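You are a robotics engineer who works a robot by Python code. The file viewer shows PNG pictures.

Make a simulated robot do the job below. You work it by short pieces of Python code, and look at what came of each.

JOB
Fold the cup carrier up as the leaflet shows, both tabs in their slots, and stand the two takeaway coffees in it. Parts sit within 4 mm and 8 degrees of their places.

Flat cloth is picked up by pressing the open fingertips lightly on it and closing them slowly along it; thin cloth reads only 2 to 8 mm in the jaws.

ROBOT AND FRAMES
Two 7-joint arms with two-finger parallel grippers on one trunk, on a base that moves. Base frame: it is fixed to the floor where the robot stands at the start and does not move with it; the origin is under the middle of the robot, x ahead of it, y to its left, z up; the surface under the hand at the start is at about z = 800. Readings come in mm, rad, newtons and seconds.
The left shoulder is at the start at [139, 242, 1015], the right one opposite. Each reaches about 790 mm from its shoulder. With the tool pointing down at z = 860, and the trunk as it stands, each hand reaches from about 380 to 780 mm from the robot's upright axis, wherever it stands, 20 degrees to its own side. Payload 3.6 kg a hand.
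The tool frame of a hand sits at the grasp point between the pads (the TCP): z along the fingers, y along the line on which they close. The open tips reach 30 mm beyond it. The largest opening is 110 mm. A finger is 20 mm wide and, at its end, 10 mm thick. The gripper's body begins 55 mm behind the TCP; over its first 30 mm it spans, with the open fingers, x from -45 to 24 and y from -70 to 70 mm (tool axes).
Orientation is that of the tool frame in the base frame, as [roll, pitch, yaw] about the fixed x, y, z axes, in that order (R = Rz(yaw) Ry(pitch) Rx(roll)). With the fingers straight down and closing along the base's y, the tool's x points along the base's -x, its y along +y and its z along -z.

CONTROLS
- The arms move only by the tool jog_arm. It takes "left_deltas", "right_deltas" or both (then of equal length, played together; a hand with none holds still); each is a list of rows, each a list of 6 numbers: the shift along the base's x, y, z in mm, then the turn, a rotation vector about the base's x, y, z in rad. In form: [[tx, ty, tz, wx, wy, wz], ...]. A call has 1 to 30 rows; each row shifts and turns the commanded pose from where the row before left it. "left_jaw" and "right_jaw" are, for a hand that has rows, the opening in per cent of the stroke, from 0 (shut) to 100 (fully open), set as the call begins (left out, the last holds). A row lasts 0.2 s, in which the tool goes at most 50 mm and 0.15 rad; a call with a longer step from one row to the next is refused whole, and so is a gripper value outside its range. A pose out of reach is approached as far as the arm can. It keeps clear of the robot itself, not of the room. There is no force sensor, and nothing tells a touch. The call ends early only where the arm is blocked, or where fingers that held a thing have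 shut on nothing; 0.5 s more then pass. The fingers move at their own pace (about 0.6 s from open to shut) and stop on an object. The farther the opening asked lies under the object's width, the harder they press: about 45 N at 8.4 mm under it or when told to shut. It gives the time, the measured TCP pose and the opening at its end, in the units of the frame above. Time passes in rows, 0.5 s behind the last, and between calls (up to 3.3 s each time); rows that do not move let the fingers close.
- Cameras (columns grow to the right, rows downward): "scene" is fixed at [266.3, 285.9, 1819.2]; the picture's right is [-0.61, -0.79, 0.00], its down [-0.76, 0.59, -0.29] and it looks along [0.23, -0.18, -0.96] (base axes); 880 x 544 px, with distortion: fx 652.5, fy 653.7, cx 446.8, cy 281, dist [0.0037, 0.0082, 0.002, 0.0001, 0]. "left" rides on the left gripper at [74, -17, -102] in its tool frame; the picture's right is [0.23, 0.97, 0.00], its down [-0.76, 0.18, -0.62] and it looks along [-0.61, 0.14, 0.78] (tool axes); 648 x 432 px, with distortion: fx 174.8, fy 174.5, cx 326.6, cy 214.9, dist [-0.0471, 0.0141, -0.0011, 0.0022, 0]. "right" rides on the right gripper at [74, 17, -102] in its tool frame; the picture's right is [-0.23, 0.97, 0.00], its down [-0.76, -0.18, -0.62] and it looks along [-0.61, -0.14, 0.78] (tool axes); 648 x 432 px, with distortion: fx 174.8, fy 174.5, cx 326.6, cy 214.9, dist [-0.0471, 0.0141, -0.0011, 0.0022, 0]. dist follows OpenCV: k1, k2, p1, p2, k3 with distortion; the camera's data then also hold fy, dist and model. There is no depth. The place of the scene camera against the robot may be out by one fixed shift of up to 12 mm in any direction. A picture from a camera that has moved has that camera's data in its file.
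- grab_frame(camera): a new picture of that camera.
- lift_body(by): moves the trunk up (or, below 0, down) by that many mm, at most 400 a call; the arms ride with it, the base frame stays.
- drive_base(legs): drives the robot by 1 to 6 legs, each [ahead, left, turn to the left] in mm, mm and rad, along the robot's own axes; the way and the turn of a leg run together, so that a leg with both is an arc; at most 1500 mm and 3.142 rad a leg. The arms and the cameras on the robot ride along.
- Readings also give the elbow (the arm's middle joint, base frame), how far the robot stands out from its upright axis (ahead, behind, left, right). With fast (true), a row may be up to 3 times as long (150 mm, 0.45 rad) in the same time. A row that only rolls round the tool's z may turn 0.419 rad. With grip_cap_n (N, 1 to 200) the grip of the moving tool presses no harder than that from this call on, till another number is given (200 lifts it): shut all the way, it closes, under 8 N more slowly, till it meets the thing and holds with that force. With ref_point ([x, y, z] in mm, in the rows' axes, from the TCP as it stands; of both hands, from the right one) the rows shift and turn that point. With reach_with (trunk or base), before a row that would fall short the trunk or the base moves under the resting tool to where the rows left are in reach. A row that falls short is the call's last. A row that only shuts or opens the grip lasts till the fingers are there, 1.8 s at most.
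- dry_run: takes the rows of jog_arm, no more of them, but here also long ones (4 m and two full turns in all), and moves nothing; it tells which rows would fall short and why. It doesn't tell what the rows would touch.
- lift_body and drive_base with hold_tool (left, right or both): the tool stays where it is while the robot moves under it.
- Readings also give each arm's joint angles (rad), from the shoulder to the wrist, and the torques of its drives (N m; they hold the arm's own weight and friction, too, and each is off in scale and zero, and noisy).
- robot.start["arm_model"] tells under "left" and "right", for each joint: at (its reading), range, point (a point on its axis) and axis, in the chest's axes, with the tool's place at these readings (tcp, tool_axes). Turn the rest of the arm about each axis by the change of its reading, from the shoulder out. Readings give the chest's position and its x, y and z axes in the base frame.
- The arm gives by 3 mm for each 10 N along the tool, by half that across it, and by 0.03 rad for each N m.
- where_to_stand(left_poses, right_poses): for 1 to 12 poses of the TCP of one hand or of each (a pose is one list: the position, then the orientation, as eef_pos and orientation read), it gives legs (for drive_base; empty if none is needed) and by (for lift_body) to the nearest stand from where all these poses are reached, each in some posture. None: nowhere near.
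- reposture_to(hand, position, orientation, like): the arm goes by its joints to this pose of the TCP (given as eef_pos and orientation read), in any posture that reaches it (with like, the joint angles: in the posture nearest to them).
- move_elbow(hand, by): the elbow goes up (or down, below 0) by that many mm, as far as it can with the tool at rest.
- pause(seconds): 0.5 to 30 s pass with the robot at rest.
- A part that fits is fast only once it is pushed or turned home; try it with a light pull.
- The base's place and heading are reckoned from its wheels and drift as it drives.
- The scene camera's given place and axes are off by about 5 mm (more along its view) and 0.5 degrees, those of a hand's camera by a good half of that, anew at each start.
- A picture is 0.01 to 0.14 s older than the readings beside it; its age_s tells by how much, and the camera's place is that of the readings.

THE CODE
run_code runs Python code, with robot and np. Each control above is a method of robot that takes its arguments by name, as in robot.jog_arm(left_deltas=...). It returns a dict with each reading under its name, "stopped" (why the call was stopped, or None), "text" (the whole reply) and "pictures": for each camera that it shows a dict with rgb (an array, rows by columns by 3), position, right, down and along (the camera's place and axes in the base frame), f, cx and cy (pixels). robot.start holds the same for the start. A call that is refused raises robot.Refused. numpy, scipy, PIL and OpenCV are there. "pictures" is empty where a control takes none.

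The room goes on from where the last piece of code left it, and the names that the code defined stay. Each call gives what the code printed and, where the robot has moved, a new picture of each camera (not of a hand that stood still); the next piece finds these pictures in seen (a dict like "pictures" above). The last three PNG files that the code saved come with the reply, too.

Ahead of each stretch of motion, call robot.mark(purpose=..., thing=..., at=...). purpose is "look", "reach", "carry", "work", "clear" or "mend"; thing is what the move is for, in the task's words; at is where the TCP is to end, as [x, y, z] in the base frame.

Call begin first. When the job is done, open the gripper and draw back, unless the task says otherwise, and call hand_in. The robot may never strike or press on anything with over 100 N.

Request:
begin()

```text
The code runs in /workdir/runs/start0.
clock: 0.0
left_eef_pos: [313.8, 152.9, 1124.3]
left_orientation: [-3.14, -0.001, -3.138]
left_gripper_width: 109.9
left_joint angles: [2.606, 0.668, -1.159, 2.066, -1.604, 2.499, -2.416]
left_joint torques: [7.81, -1.58, 3.49, -4.49, -0.01, -0.07, 0.02]
left_elbow: [334.8, 413.9, 1189.8]
right_eef_pos: [478.3, -119.6, 1053.5]
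right_orientation: [-3.141, -0.003, -3.142]
right_gripper_width: 110.0
right_joint angles: [2.599, 0.545, -1.691, 1.765, -1.662, 2.096, -2.632]
right_joint torques: [15.06, -0.18, 7.5, -6.34, -0.11, 0.02, -0.04]
right_elbow: [360.7, -376.7, 1191.1]
trunk travel left (down, up): [-134.0, 629.0]
robot x, y, heading: [-0.5, -1.9, -0.0]
stands out: [534.0, 272.0, 485.0, 443.0]
chest position: [120.3, 0.9, 1021.4]
chest axes: [[0.9428, 0.0, -0.3333], [0.0, 1.0, 0.0], [0.3333, 0.0, 0.9428]]
at 0 s; pictures: scene, right, left
```

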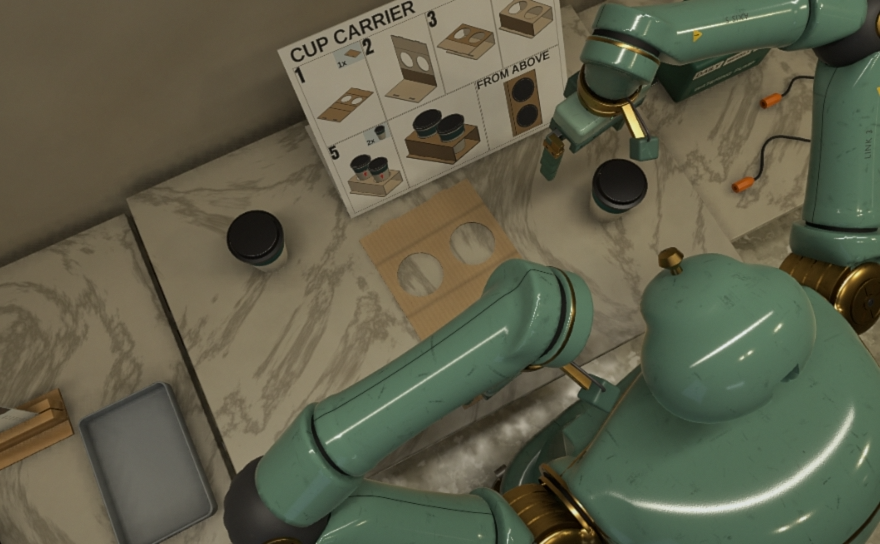

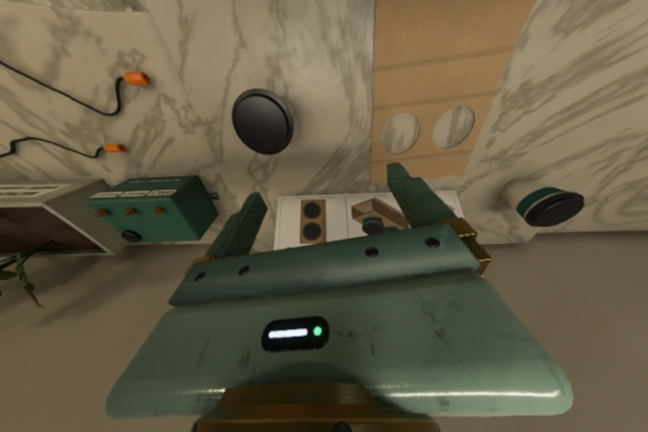

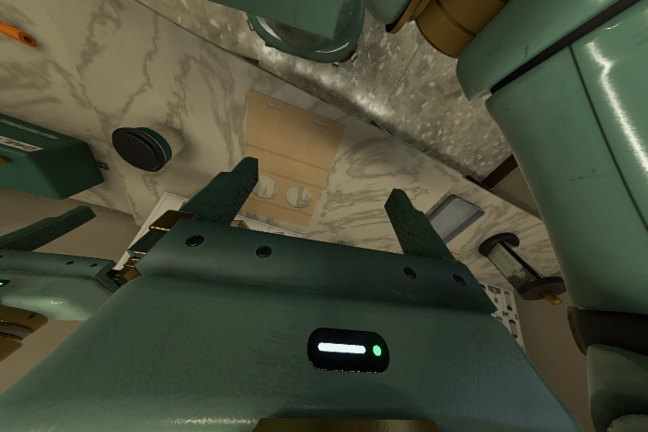

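```python
from PIL import Image
import cv2
print(robot.start.keys())
P=robot.start['pictures']
for k,v in P.items():
    print(k,{a:b for a,b in v.items() if a!='rgb'})
    Image.fromarray(v['rgb']).save(f'start_{k}.png')
def crop(p,box,s,name):
    rgb=p['rgb'] if isinstance(p,dict) else p
    im=Image.fromarray(rgb).crop(box); im=im.resize((int(im.width*s),int(im.height*s)),Image.LANCZOS); im.save(name)
crop(P['scene'],(270,0,580,225),5,'a.png')
crop(P['left'],(220,70,380,250),7,'b.png')
crop(P['right'],(340,0,560,250),5,'c.png')
print(robot.start['arm_model'])
```

```text
dict_keys(['stopped', 'text', 'clock', 'left_eef_pos', 'left_orientation', 'left_gripper_width', 'left_joint angles', 'left_joint torques', 'left_elbow', 'right_eef_pos', 'right_orientation', 'right_gripper_width', 'right_joint angles', 'right_joint torques', 'right_elbow', 'trunk travel left (down, up)', 'robot x, y, heading', 'stands out', 'chest position', 'chest axes', 'pictures', 'arm_model'])
scene {'position': array([ 266.3,  285.9, 1819.2]), 'right': array([-0.6135, -0.7897,  0.    ]), 'down': array([-0.7565,  0.5878, -0.2868]), 'along': array([ 0.2265, -0.176 , -0.958 ]), 'f': 652.5, 'cx': 446.8, 'cy': 281.0, 'fy': 653.7, 'dist': array([0.0037, 0.0082, 0.002 , 0.0001, 0.    ]), 'model': 'radial', 'age_s': 0.027}
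right {'position': array([ 403.8, -103.3, 1157.3]), 'right': array([0.2288, 0.9735, 0.0015]), 'down': array([ 0.7626, -0.1802,  0.6213]), 'along': array([ 0.6051, -0.1411, -0.7836]), 'f': 174.8, 'cx': 326.6, 'cy': 214.9, 'fy': 174.5, 'dist': array([-0.0471,  0.0141, -0.0011,  0.0022,  0.    ]), 'model': 'radial', 'age_s': 0.042}
left {'position': array([ 240.6,  135.8, 1226.2]), 'right': array([-0.2287,  0.9735, -0.0019]), 'down': array([0.7613, 0.1801, 0.623 ]), 'along': array([ 0.6068,  0.141 , -0.7823]), 'f': 174.8, 'cx': 326.6, 'cy': 214.9, 'fy': 174.5, 'dist': array([-0.0471,  0.0141, -0.0011,  0.0022,  0.    ]), 'model': 'radial', 'age_s': 0.04}
{'left': {'at': [2.60525, 0.66811, -1.15942, 2.06595, -1.60483, 2.49949, -2.41501], 'range': [[-1.15192, 2.96706], [-0.40143, 2.56563], [-2.56563, 2.56563], [0.03491, 2.51327], [-2.86234, 2.86234], [-2.86234, 2.86234], [-3.00197, 3.00197]], 'point': [[19.2, 173.7, 0.1], [19.2, 241.7, 0.1], [56.7, 299.7, 63.3], [142.7, 414.0, 230.9], [130.3, 334.4, 284.4], [83.7, 152.8, 340.9], [102.0, 152.8, 289.0]], 'axis': [[0.0, -1.0, 0.0], [-0.8599, 0.0, 0.5104], [-0.4006, -0.6195, -0.6751], [0.9146, -0.3138, -0.2548], [0.2379, 0.9275, -0.2884], [0.375, 0.649, 0.662], [-0.3325, 0.0009, 0.9431]], 'slides': [False, False, False, False, False, False, False], 'tcp': [146.9, 152.6, 161.7], 'tool_axes': [[-0.9431, -0.0022, -0.3325], [-0.0018, 1.0, -0.0015], [0.3325, -0.0009, -0.9431]]}, 'right': {'at': [2.5988, 0.54402, -1.69105, 1.76453, -1.66208, 2.09544, -2.63178], 'range': [[-1.15192, 2.96706], [-0.40143, 2.56563], [-2.56563, 2.56563], [0.03491, 2.51327], [-2.86234, 2.86234], [-2.86234, 2.86234], [-3.00197, 3.00197]], 'point': [[19.3, -173.7, 0.1], [19.3, -241.7, 0.1], [60.6, -290.2, 68.7], [167.7, -378.5, 239.8], [207.8, -302.5, 284.1],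 [261.9, -119.8, 329.2], [280.2, -119.8, 277.3]], 'axis': [[0.0, -1.0, 0.0], [0.8566, 0.0, -0.5159], [0.4414, -0.5177, 0.7329], [-0.8184, 0.1026, 0.5654], [0.276, 0.9332, 0.2302], [-0.232, 0.7557, -0.6125], [0.3329, -0.0002, -0.943]], 'slides': [False, False, False, False, False, False, False], 'tcp': [325.1, -119.8, 150.0], 'tool_axes': [[-0.943, 0.0, -0.3329], [0.0, 1.0, -0.0002], [0.3329, -0.0002, -0.943]]}}
at 0 s; pictures: a.png, b.png, c.png
```

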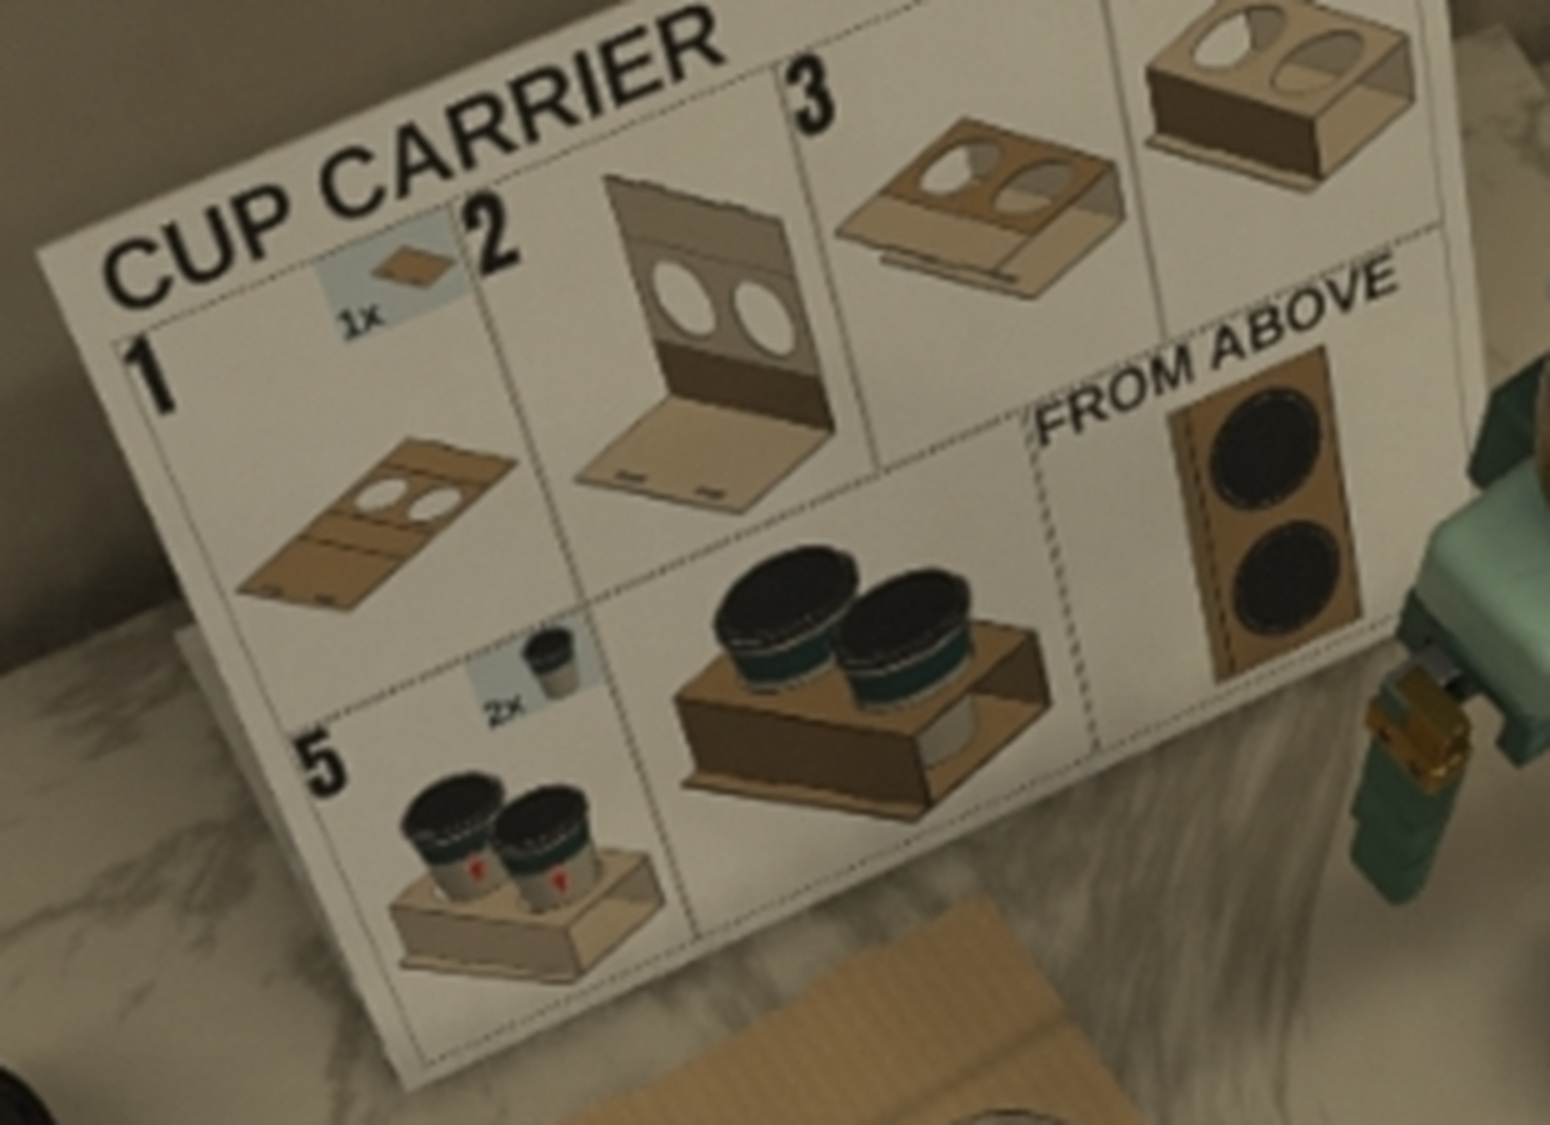

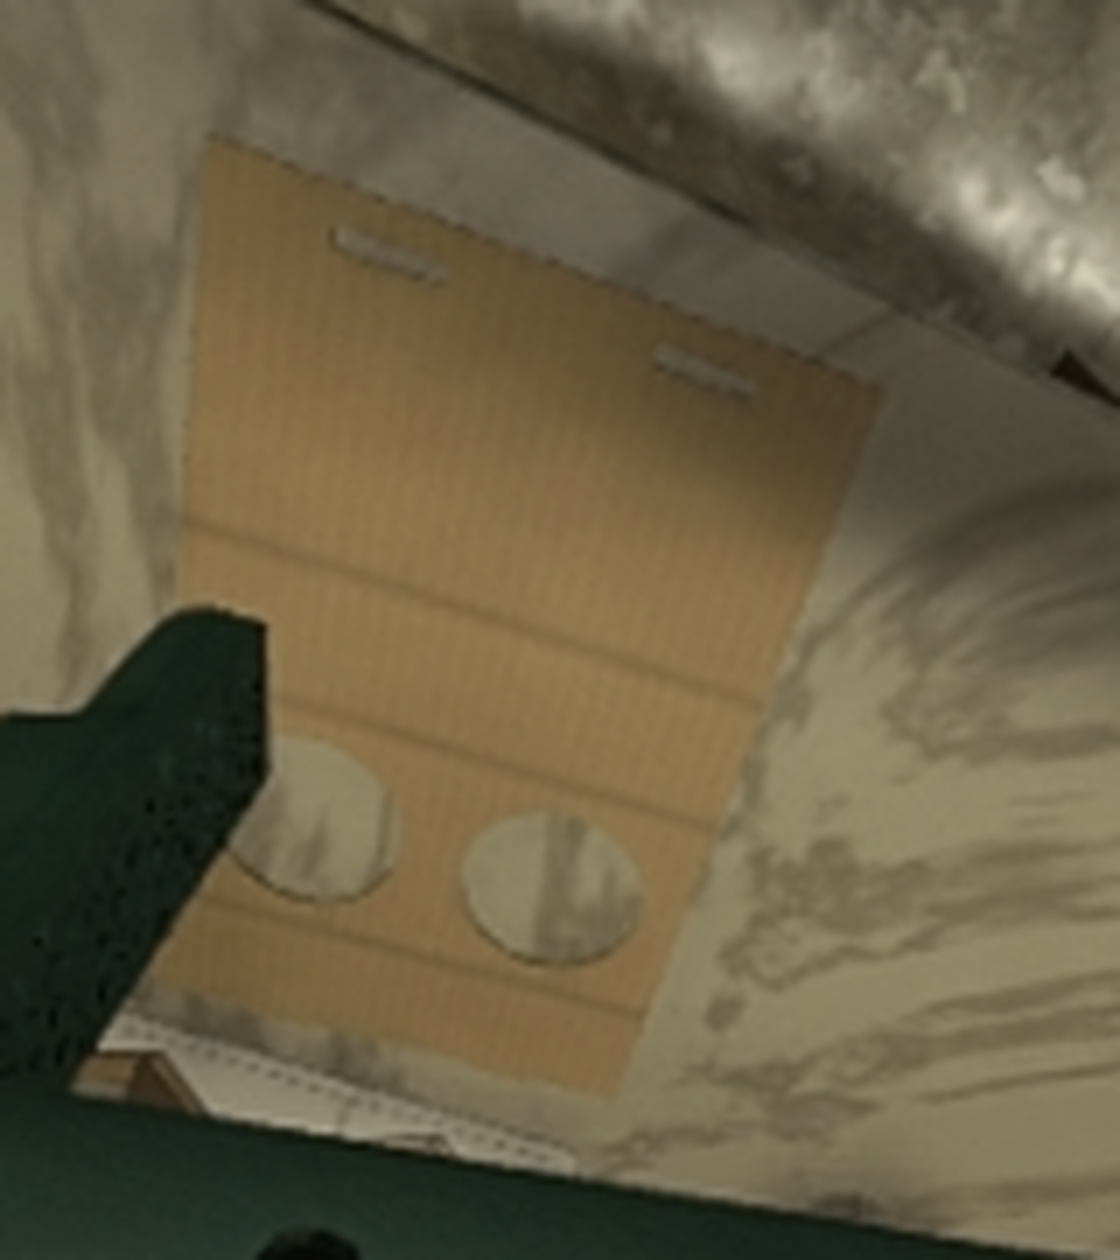

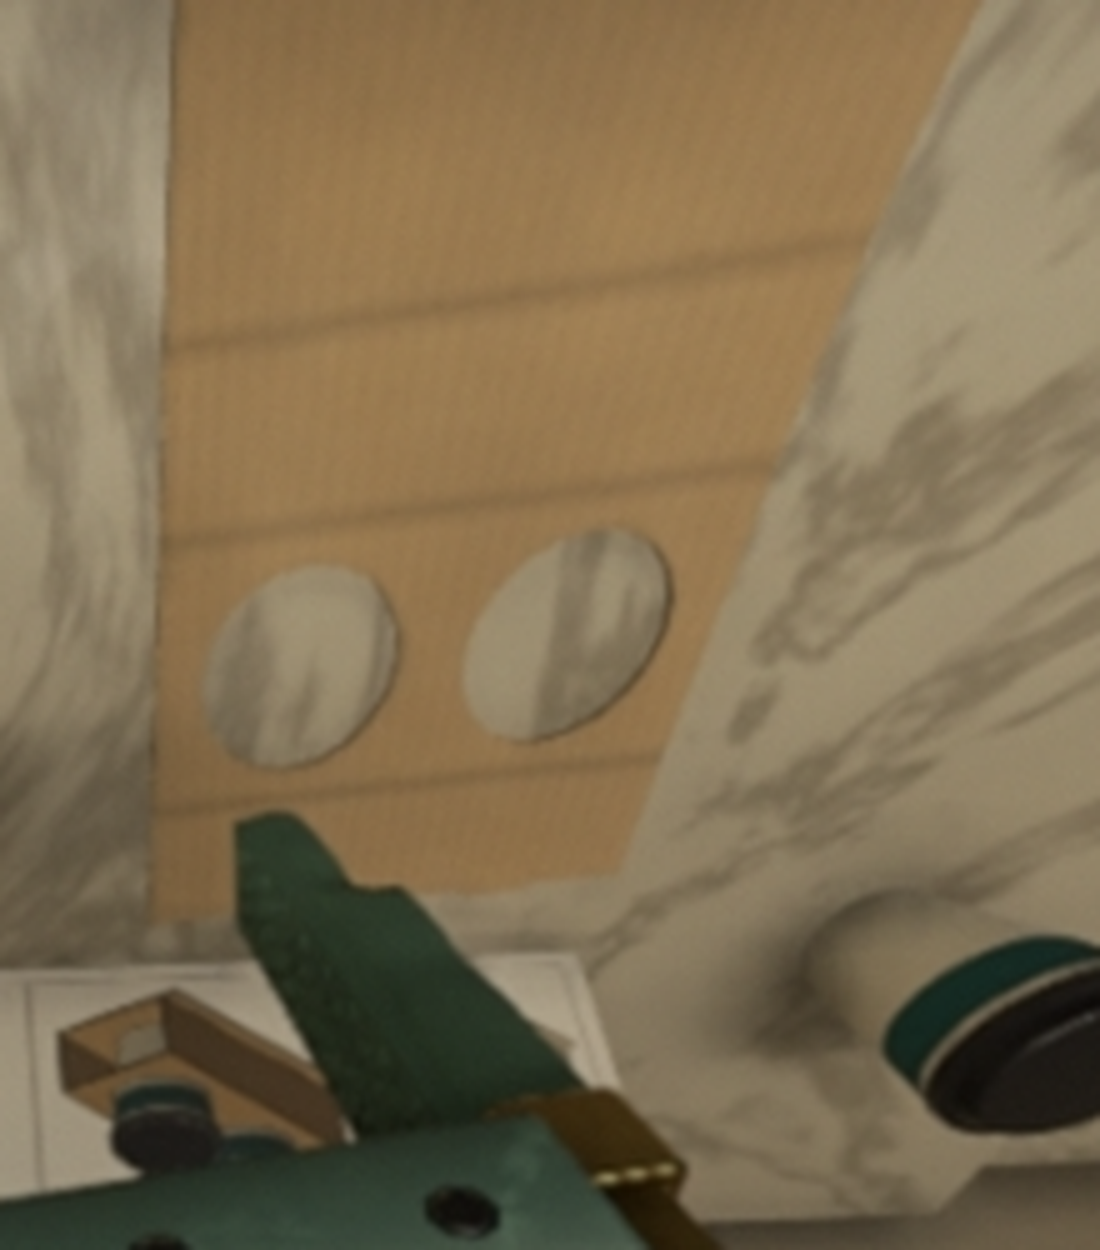

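```python
from scipy.spatial.transform import Rotation as Rot
def camR(p):
    R=np.array([p['right'],p['down'],p['along']],float)
    u,s,vt=np.linalg.svd(R); return u@vt
def K(p): return np.array([[p['f'],0,p['cx']],[0,p.get('fy',p['f']),p['cy']],[0,0,1.]])
def proj(p,X):
    X=np.atleast_2d(np.array(X,float)); c=(X-p['position'])@camR(p).T
    x=c[:,0]/c[:,2]; y=c[:,1]/c[:,2]; k1,k2,p1,p2,k3=p['dist']; r2=x*x+y*y
    rad=1+k1*r2+k2*r2**2+k3*r2**3
    xd=x*rad+2*p1*x*y+p2*(r2+2*x*x); yd=y*rad+p1*(r2+2*y*y)+2*p2*x*y
    uv=np.stack([p['f']*xd+p['cx'],p['fy']*yd+p['cy']],1); uv[c[:,2]<=1]=-1e4
    return uv
def ray(p,uv):
    uv=np.array(uv,float).reshape(-1,1,2)
    n=cv2.undistortPointsIter(uv,K(p),np.array(p['dist'],float),None,None,(3,100,1e-9)).reshape(-1,2)
    d=np.c_[n,np.ones(len(n))]@camR(p); return d/np.linalg.norm(d,axis=1,keepdims=True)
def onz(p,uv,z):
    d=ray(p,uv); t=(z-p['position'][2])/d[:,2]; return p['position']+d*t[:,None]
def tri(lst):
    A=np.zeros((3,3));b=np.zeros(3);L=[]
    for p,uv in lst:
        d=ray(p,uv)[0]; M=np.eye(3)-np.outer(d,d); A+=M;b+=M@p['position'];L.append((M,p['position']))
    X=np.linalg.solve(A,b); return X,[round(float(np.linalg.norm(M@(X-o))),2) for M,o in L]
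def ortho(p,z,xr,yr,s=2,grid=50):
    # image up = +x, left = +y
    xs=np.arange(xr[1],xr[0],-1/s); ys=np.arange(yr[1],yr[0],-1/s)
    X,Y=np.meshgrid(xs,ys,indexing='ij')
    uv=proj(p,np.c_[X.ravel(),Y.ravel(),np.full(X.size,z)]).astype(np.float32)
    im=cv2.remap(p['rgb'],uv[:,0].reshape(X.shape),uv[:,1].reshape(X.shape),cv2.INTER_CUBIC)
    im=np.ascontiguousarray(im)
    if grid:
        ov=im.copy()
        for x in range(int(np.ceil(xr[0]/grid))*grid,int(xr[1])+1,grid):
            r=int(round((xr[1]-x)*s)); cv2.line(ov,(0,r),(im.shape[1],r),(0,255,255),1); cv2.putText(im,str(x),(2,r-2),0,0.45,(255,255,0),1);cv2.putText(ov,str(x),(2,r-2),0,0.45,(255,255,0),1)
        for y in range(int(np.ceil(yr[0]/grid))*grid,int(yr[1])+1,grid):
            c=int(round((yr[1]-y)*s)); cv2.line(ov,(c,0),(c,im.shape[0]),(0,255,255),1); cv2.putText(im,str(y),(c+2,12),0,0.45,(255,255,0),1);cv2.putText(ov,str(y),(c+2,12),0,0.45,(255,255,0),1)
        im=cv2.addWeighted(im,0.75,ov,0.25,0)
    return im
def save(im,n): Image.fromarray(im).save(n)
np.set_printoptions(precision=2,suppress=True,linewidth=160)
for k,n in zip(['scene','left','right'],'abc'):
    save(ortho(P[k],800,(200,900),(-350,500),1.5),n+'.png')
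print(tri([(P['scene'],(420,273)),(P['left'],(220+552/7-.5,70+888/7-.5)),(P['right'],(340+568/5-.5,636/5-.5))]))
print(tri([(P['scene'],(360,241)),(P['left'],(220+615/7-.5,70+1100/7-.5)),(P['right'],(340+620/5-.5,873/5-.5))]))
print(tri([(P['scene'],(467,179)),(P['right'],(340+150/5-.5,922/5-.5))]))
```

```text
(array([538.82, 121.41, 783.98]), [10.23, 5.96, 7.07])
(array([651.13, 167.17, 783.89]), [5.19, 4.23, 4.62])
(array([636.87, -48.03, 768.54]), [4.23, 4.23])
at 0 s; pictures: a.png, b.png, c.png
```

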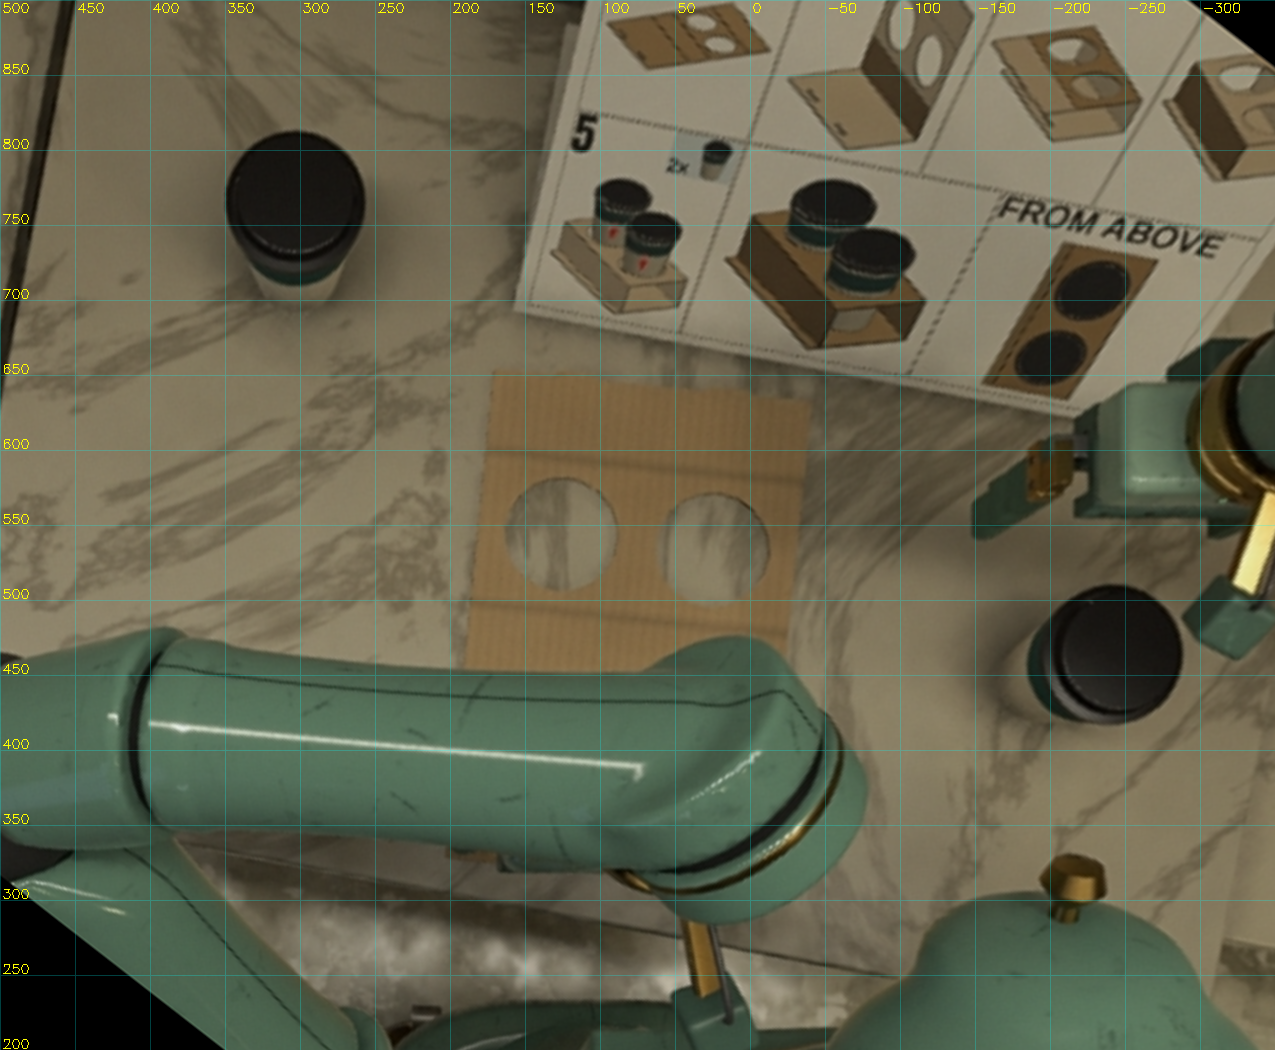

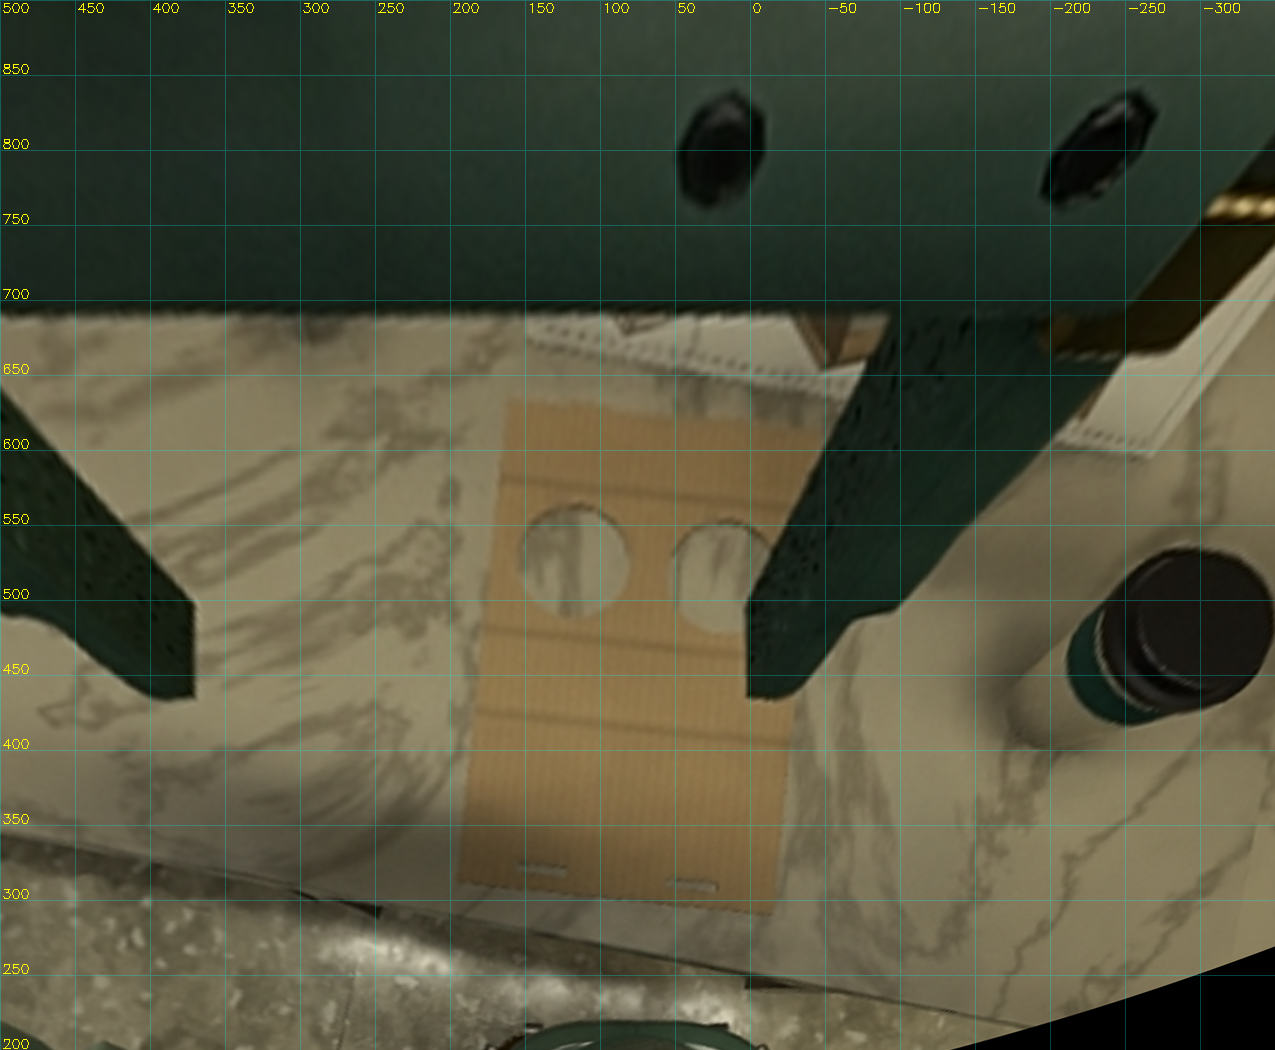

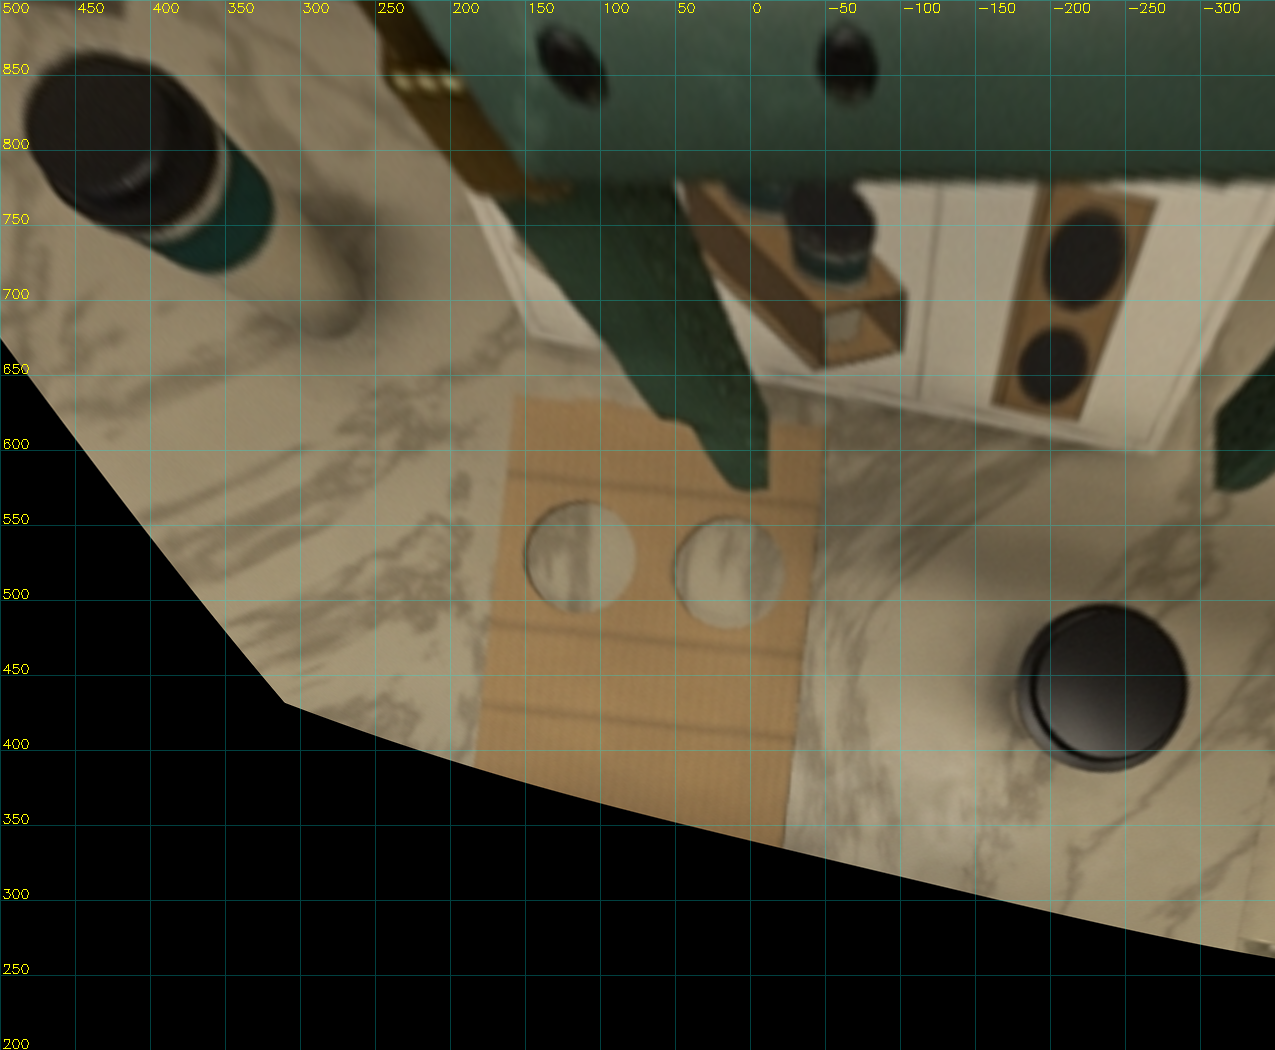

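```python
save(ortho(P['left'],802,(270,660),(-70,220),3.2,grid=20),'a.png')
save(ortho(P['right'],802,(270,660),(-70,220),3.2,grid=20),'b.png')
crop(P['scene'],(490,20,700,240),5,'c.png')
```

```text
at 0 s; pictures: a.png, b.png, c.png
```

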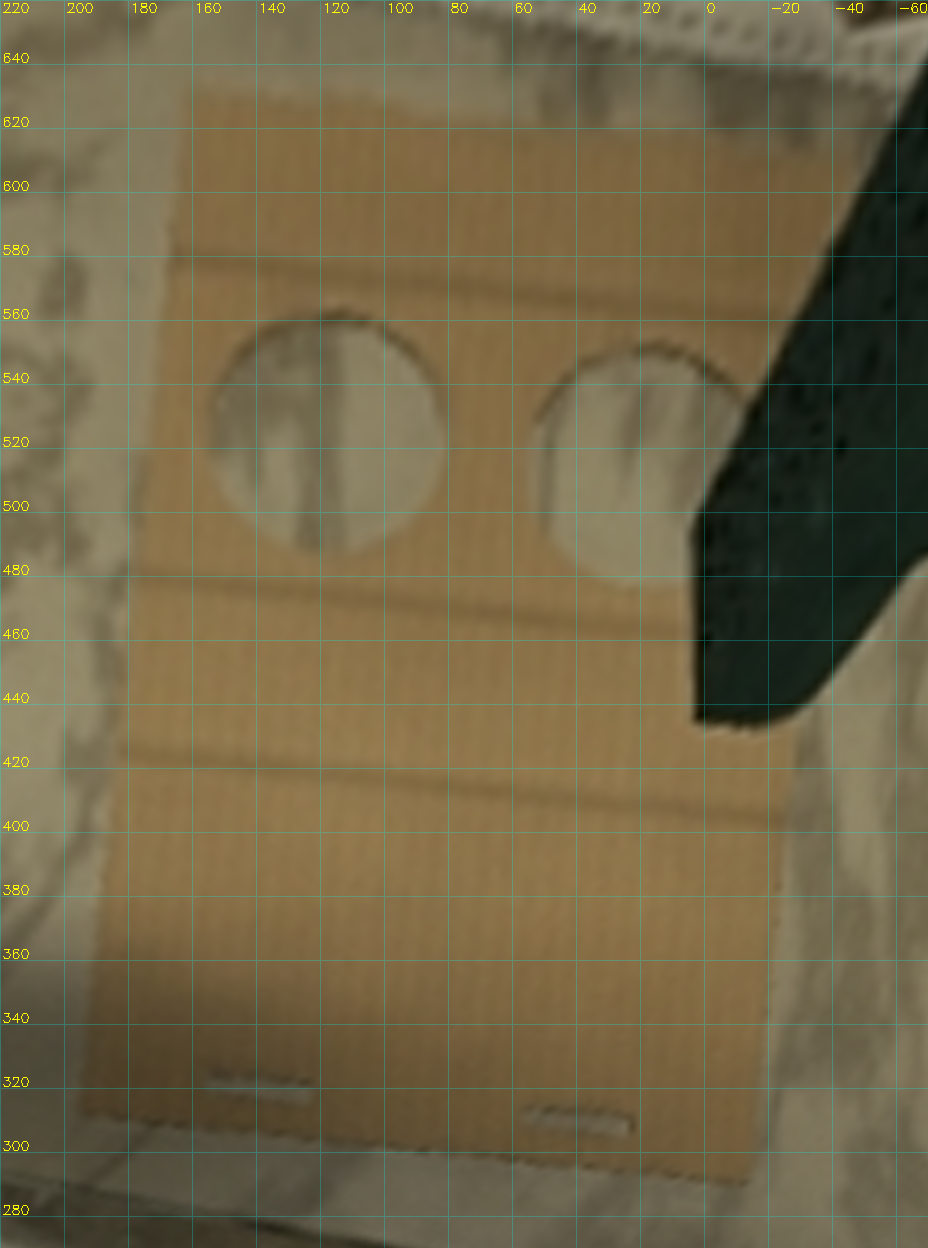

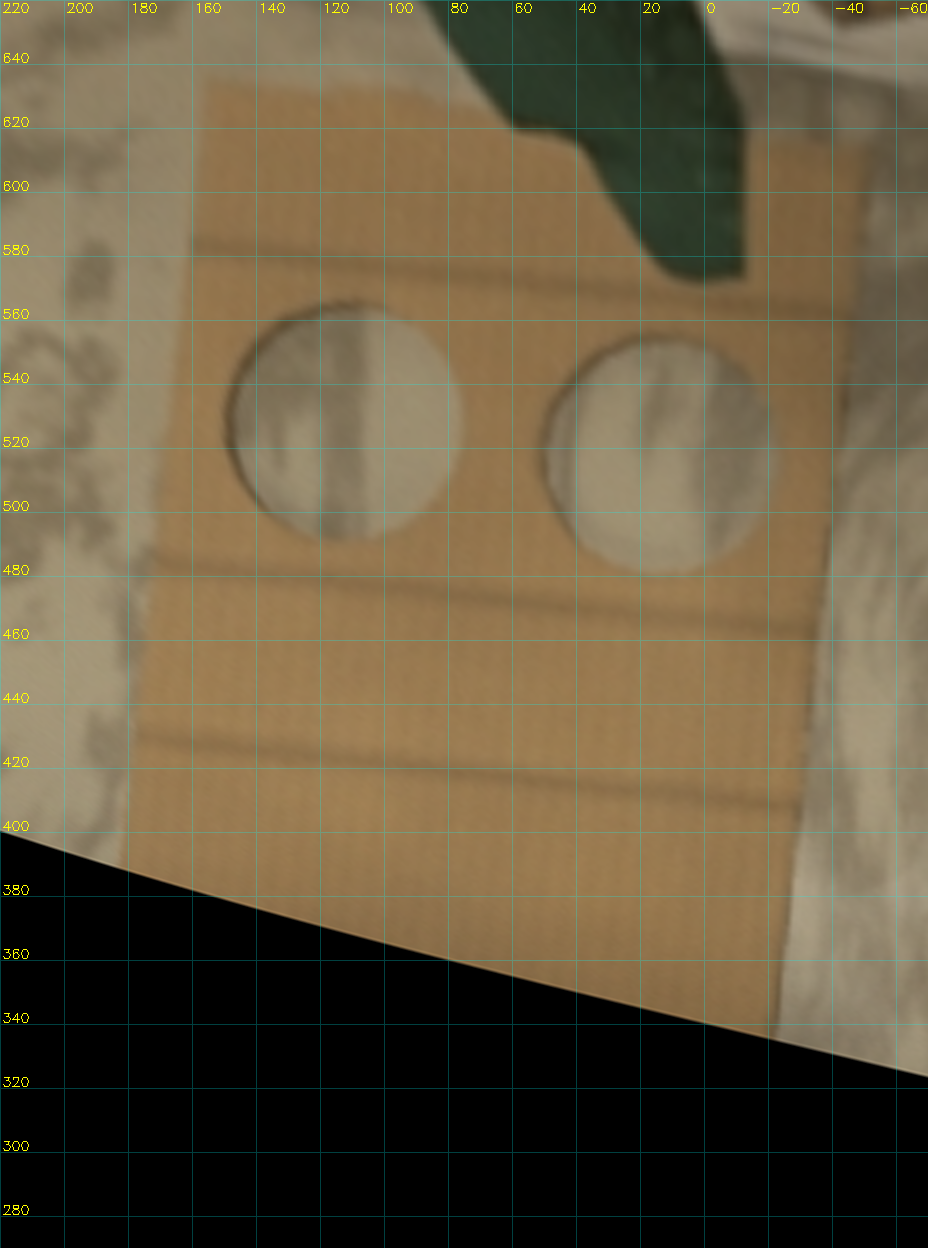

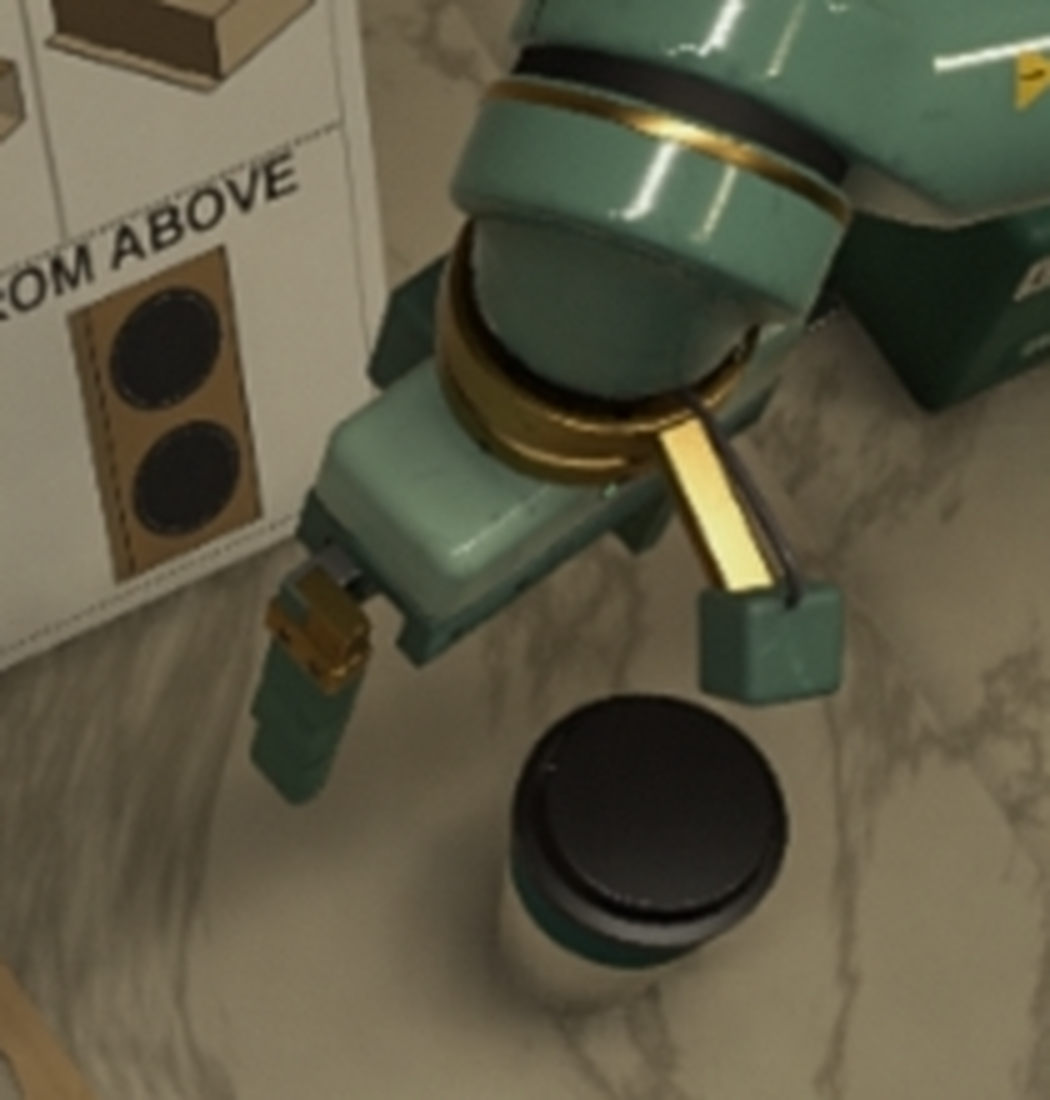

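```python
D=np.deg2rad
def Rz(a): return Rot.from_rotvec([0,0,a]).as_matrix()
def Ry(a): return Rot.from_rotvec([0,a,0]).as_matrix()
def Rx(a): return Rot.from_rotvec([a,0,0]).as_matrix()
def T(R=np.eye(3),p=(0,0,0)):
    M=np.eye(4);M[:3,:3]=R;M[:3,3]=p;return M
def Tp(*p): return T(np.eye(3),p)
inv=np.linalg.inv
def pose(r,h): return T(Rot.from_euler('xyz',r[h+'_orientation']).as_matrix(),r[h+'_eef_pos'])
def delta(A,B): return np.r_[B[:3,3]-A[:3,3],Rot.from_matrix(B[:3,:3]@A[:3,:3].T).as_rotvec()]
def rows_of(A,seq):
    out=[]
    for B in seq: out.append([float(v) for v in delta(A,B)]);A=B
    return out
DOWN=np.diag([-1.,1,-1])
B0=T(Rz(D(-5.7)),(416,76,800))   # blank frame: crease 1 centre on the table
L1,L2,L3,TH=56,100,53,3.0
def panels(B,a1,a2,a3,hz=1.5):
    W=B@Tp(0,0,hz)@T(Ry(-D(a1))); Dk=W@Tp(L1,0,0)@T(Ry(-D(a2))); F=Dk@Tp(L2,0,0)@T(Ry(-D(a3))); return W,Dk,F
def sidegrip(alpha=25,s=30,depth=28):
    a=D(alpha); z=np.array([np.sin(a),-np.cos(a),0]); x=np.array([-np.cos(a),-np.sin(a),0]); y=np.cross(z,x)
    tip=np.array([s,105-depth,0]); return T(np.c_[x,y,z],tip-30*z)
def holdpose(B,u=-62,v=-83,yaw=15,tilt=32,h=0):
    t=D(tilt); z=np.array([0,np.cos(t),-np.sin(t)]); x=np.array([0,np.sin(t),np.cos(t)]); R=Rz(-D(yaw))@np.c_[x,np.cross(z,x),z]
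    tip=np.array([u,v,TH+10*np.cos(t)+h]); return B@T(R,tip-30*R[:,2])
last=robot.start
for b in (0,100,150):
    B=Tp(b,0,0)@B0
    pin=T(DOWN,(50,0,28.5))
    seq=[B@T(DOWN,(106,0,80))]+[panels(B,a,0,0)[1]@pin for a in (0,30,50,60,70,80,90)]
    seq+=[seq[-1]@Tp(0,0,-25)]
    G=sidegrip()
    g=panels(B,70,0,0)[2]@G
    seq+=[g@Tp(0,0,-60),g]+[panels(B,*a)[2]@G for a in [(90,0,0),(90,30,0),(90,60,5),(90,70,30),(90,75,60),(90,80,90),(90,90,90)]]
    r=robot.dry_run(left_deltas=rows_of(pose(last,'left'),seq)); print(b,r['text'])
    r=robot.dry_run(right_deltas=rows_of(pose(last,'right'),[holdpose(B,h=40),holdpose(B)])); print(b,r['text'])
crop(P['left'],(0,140,280,340),4,'a.png')
crop(P['right'],(150,140,500,320),4,'b.png')
```

```text
0 left hand would fall short: row 4, 5, 6, 7, 8, 9, 10, 11, 12, 13, 14, 15, 16 (row 4: joint 4, 5 at its end (1 is at the shoulder); short by 4.0 mm and 0.035 rad; another posture of the arm reaches the last pose; with reach_with the robot looks for a place from which the rows are in reach)
0 right hand would fall short: row 1, 2 (row 1: joint 4 at its end (1 is at the shoulder); short by 72.0 mm and 0.611 rad; the last pose is in reach with the trunk moved by 100.0 mm; with reach_with the robot looks for a place from which the rows are in reach)
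100 left hand would fall short: row 6, 7, 8, 9, 10, 11, 12, 13, 14, 15, 16 (row 6: joint 1, 3, 5 at its end (1 is at the shoulder); short by 9.0 mm and 0.087 rad; another posture of the arm reaches the last pose; with reach_with the robot looks for a place from which the rows are in reach)
100 every row is in reach
150 left hand would fall short: row 6, 7, 8, 9, 10, 11, 12, 13, 14, 15, 16 (row 6: joint 3, 5 at its end (1 is at the shoulder); short by 11.0 mm and 0.105 rad; another posture of the arm reaches the last pose; with reach_with the robot looks for a place from which the rows are in reach)
150 every row is in reach
at 0 s; pictures: scene, a.png, b.png
```

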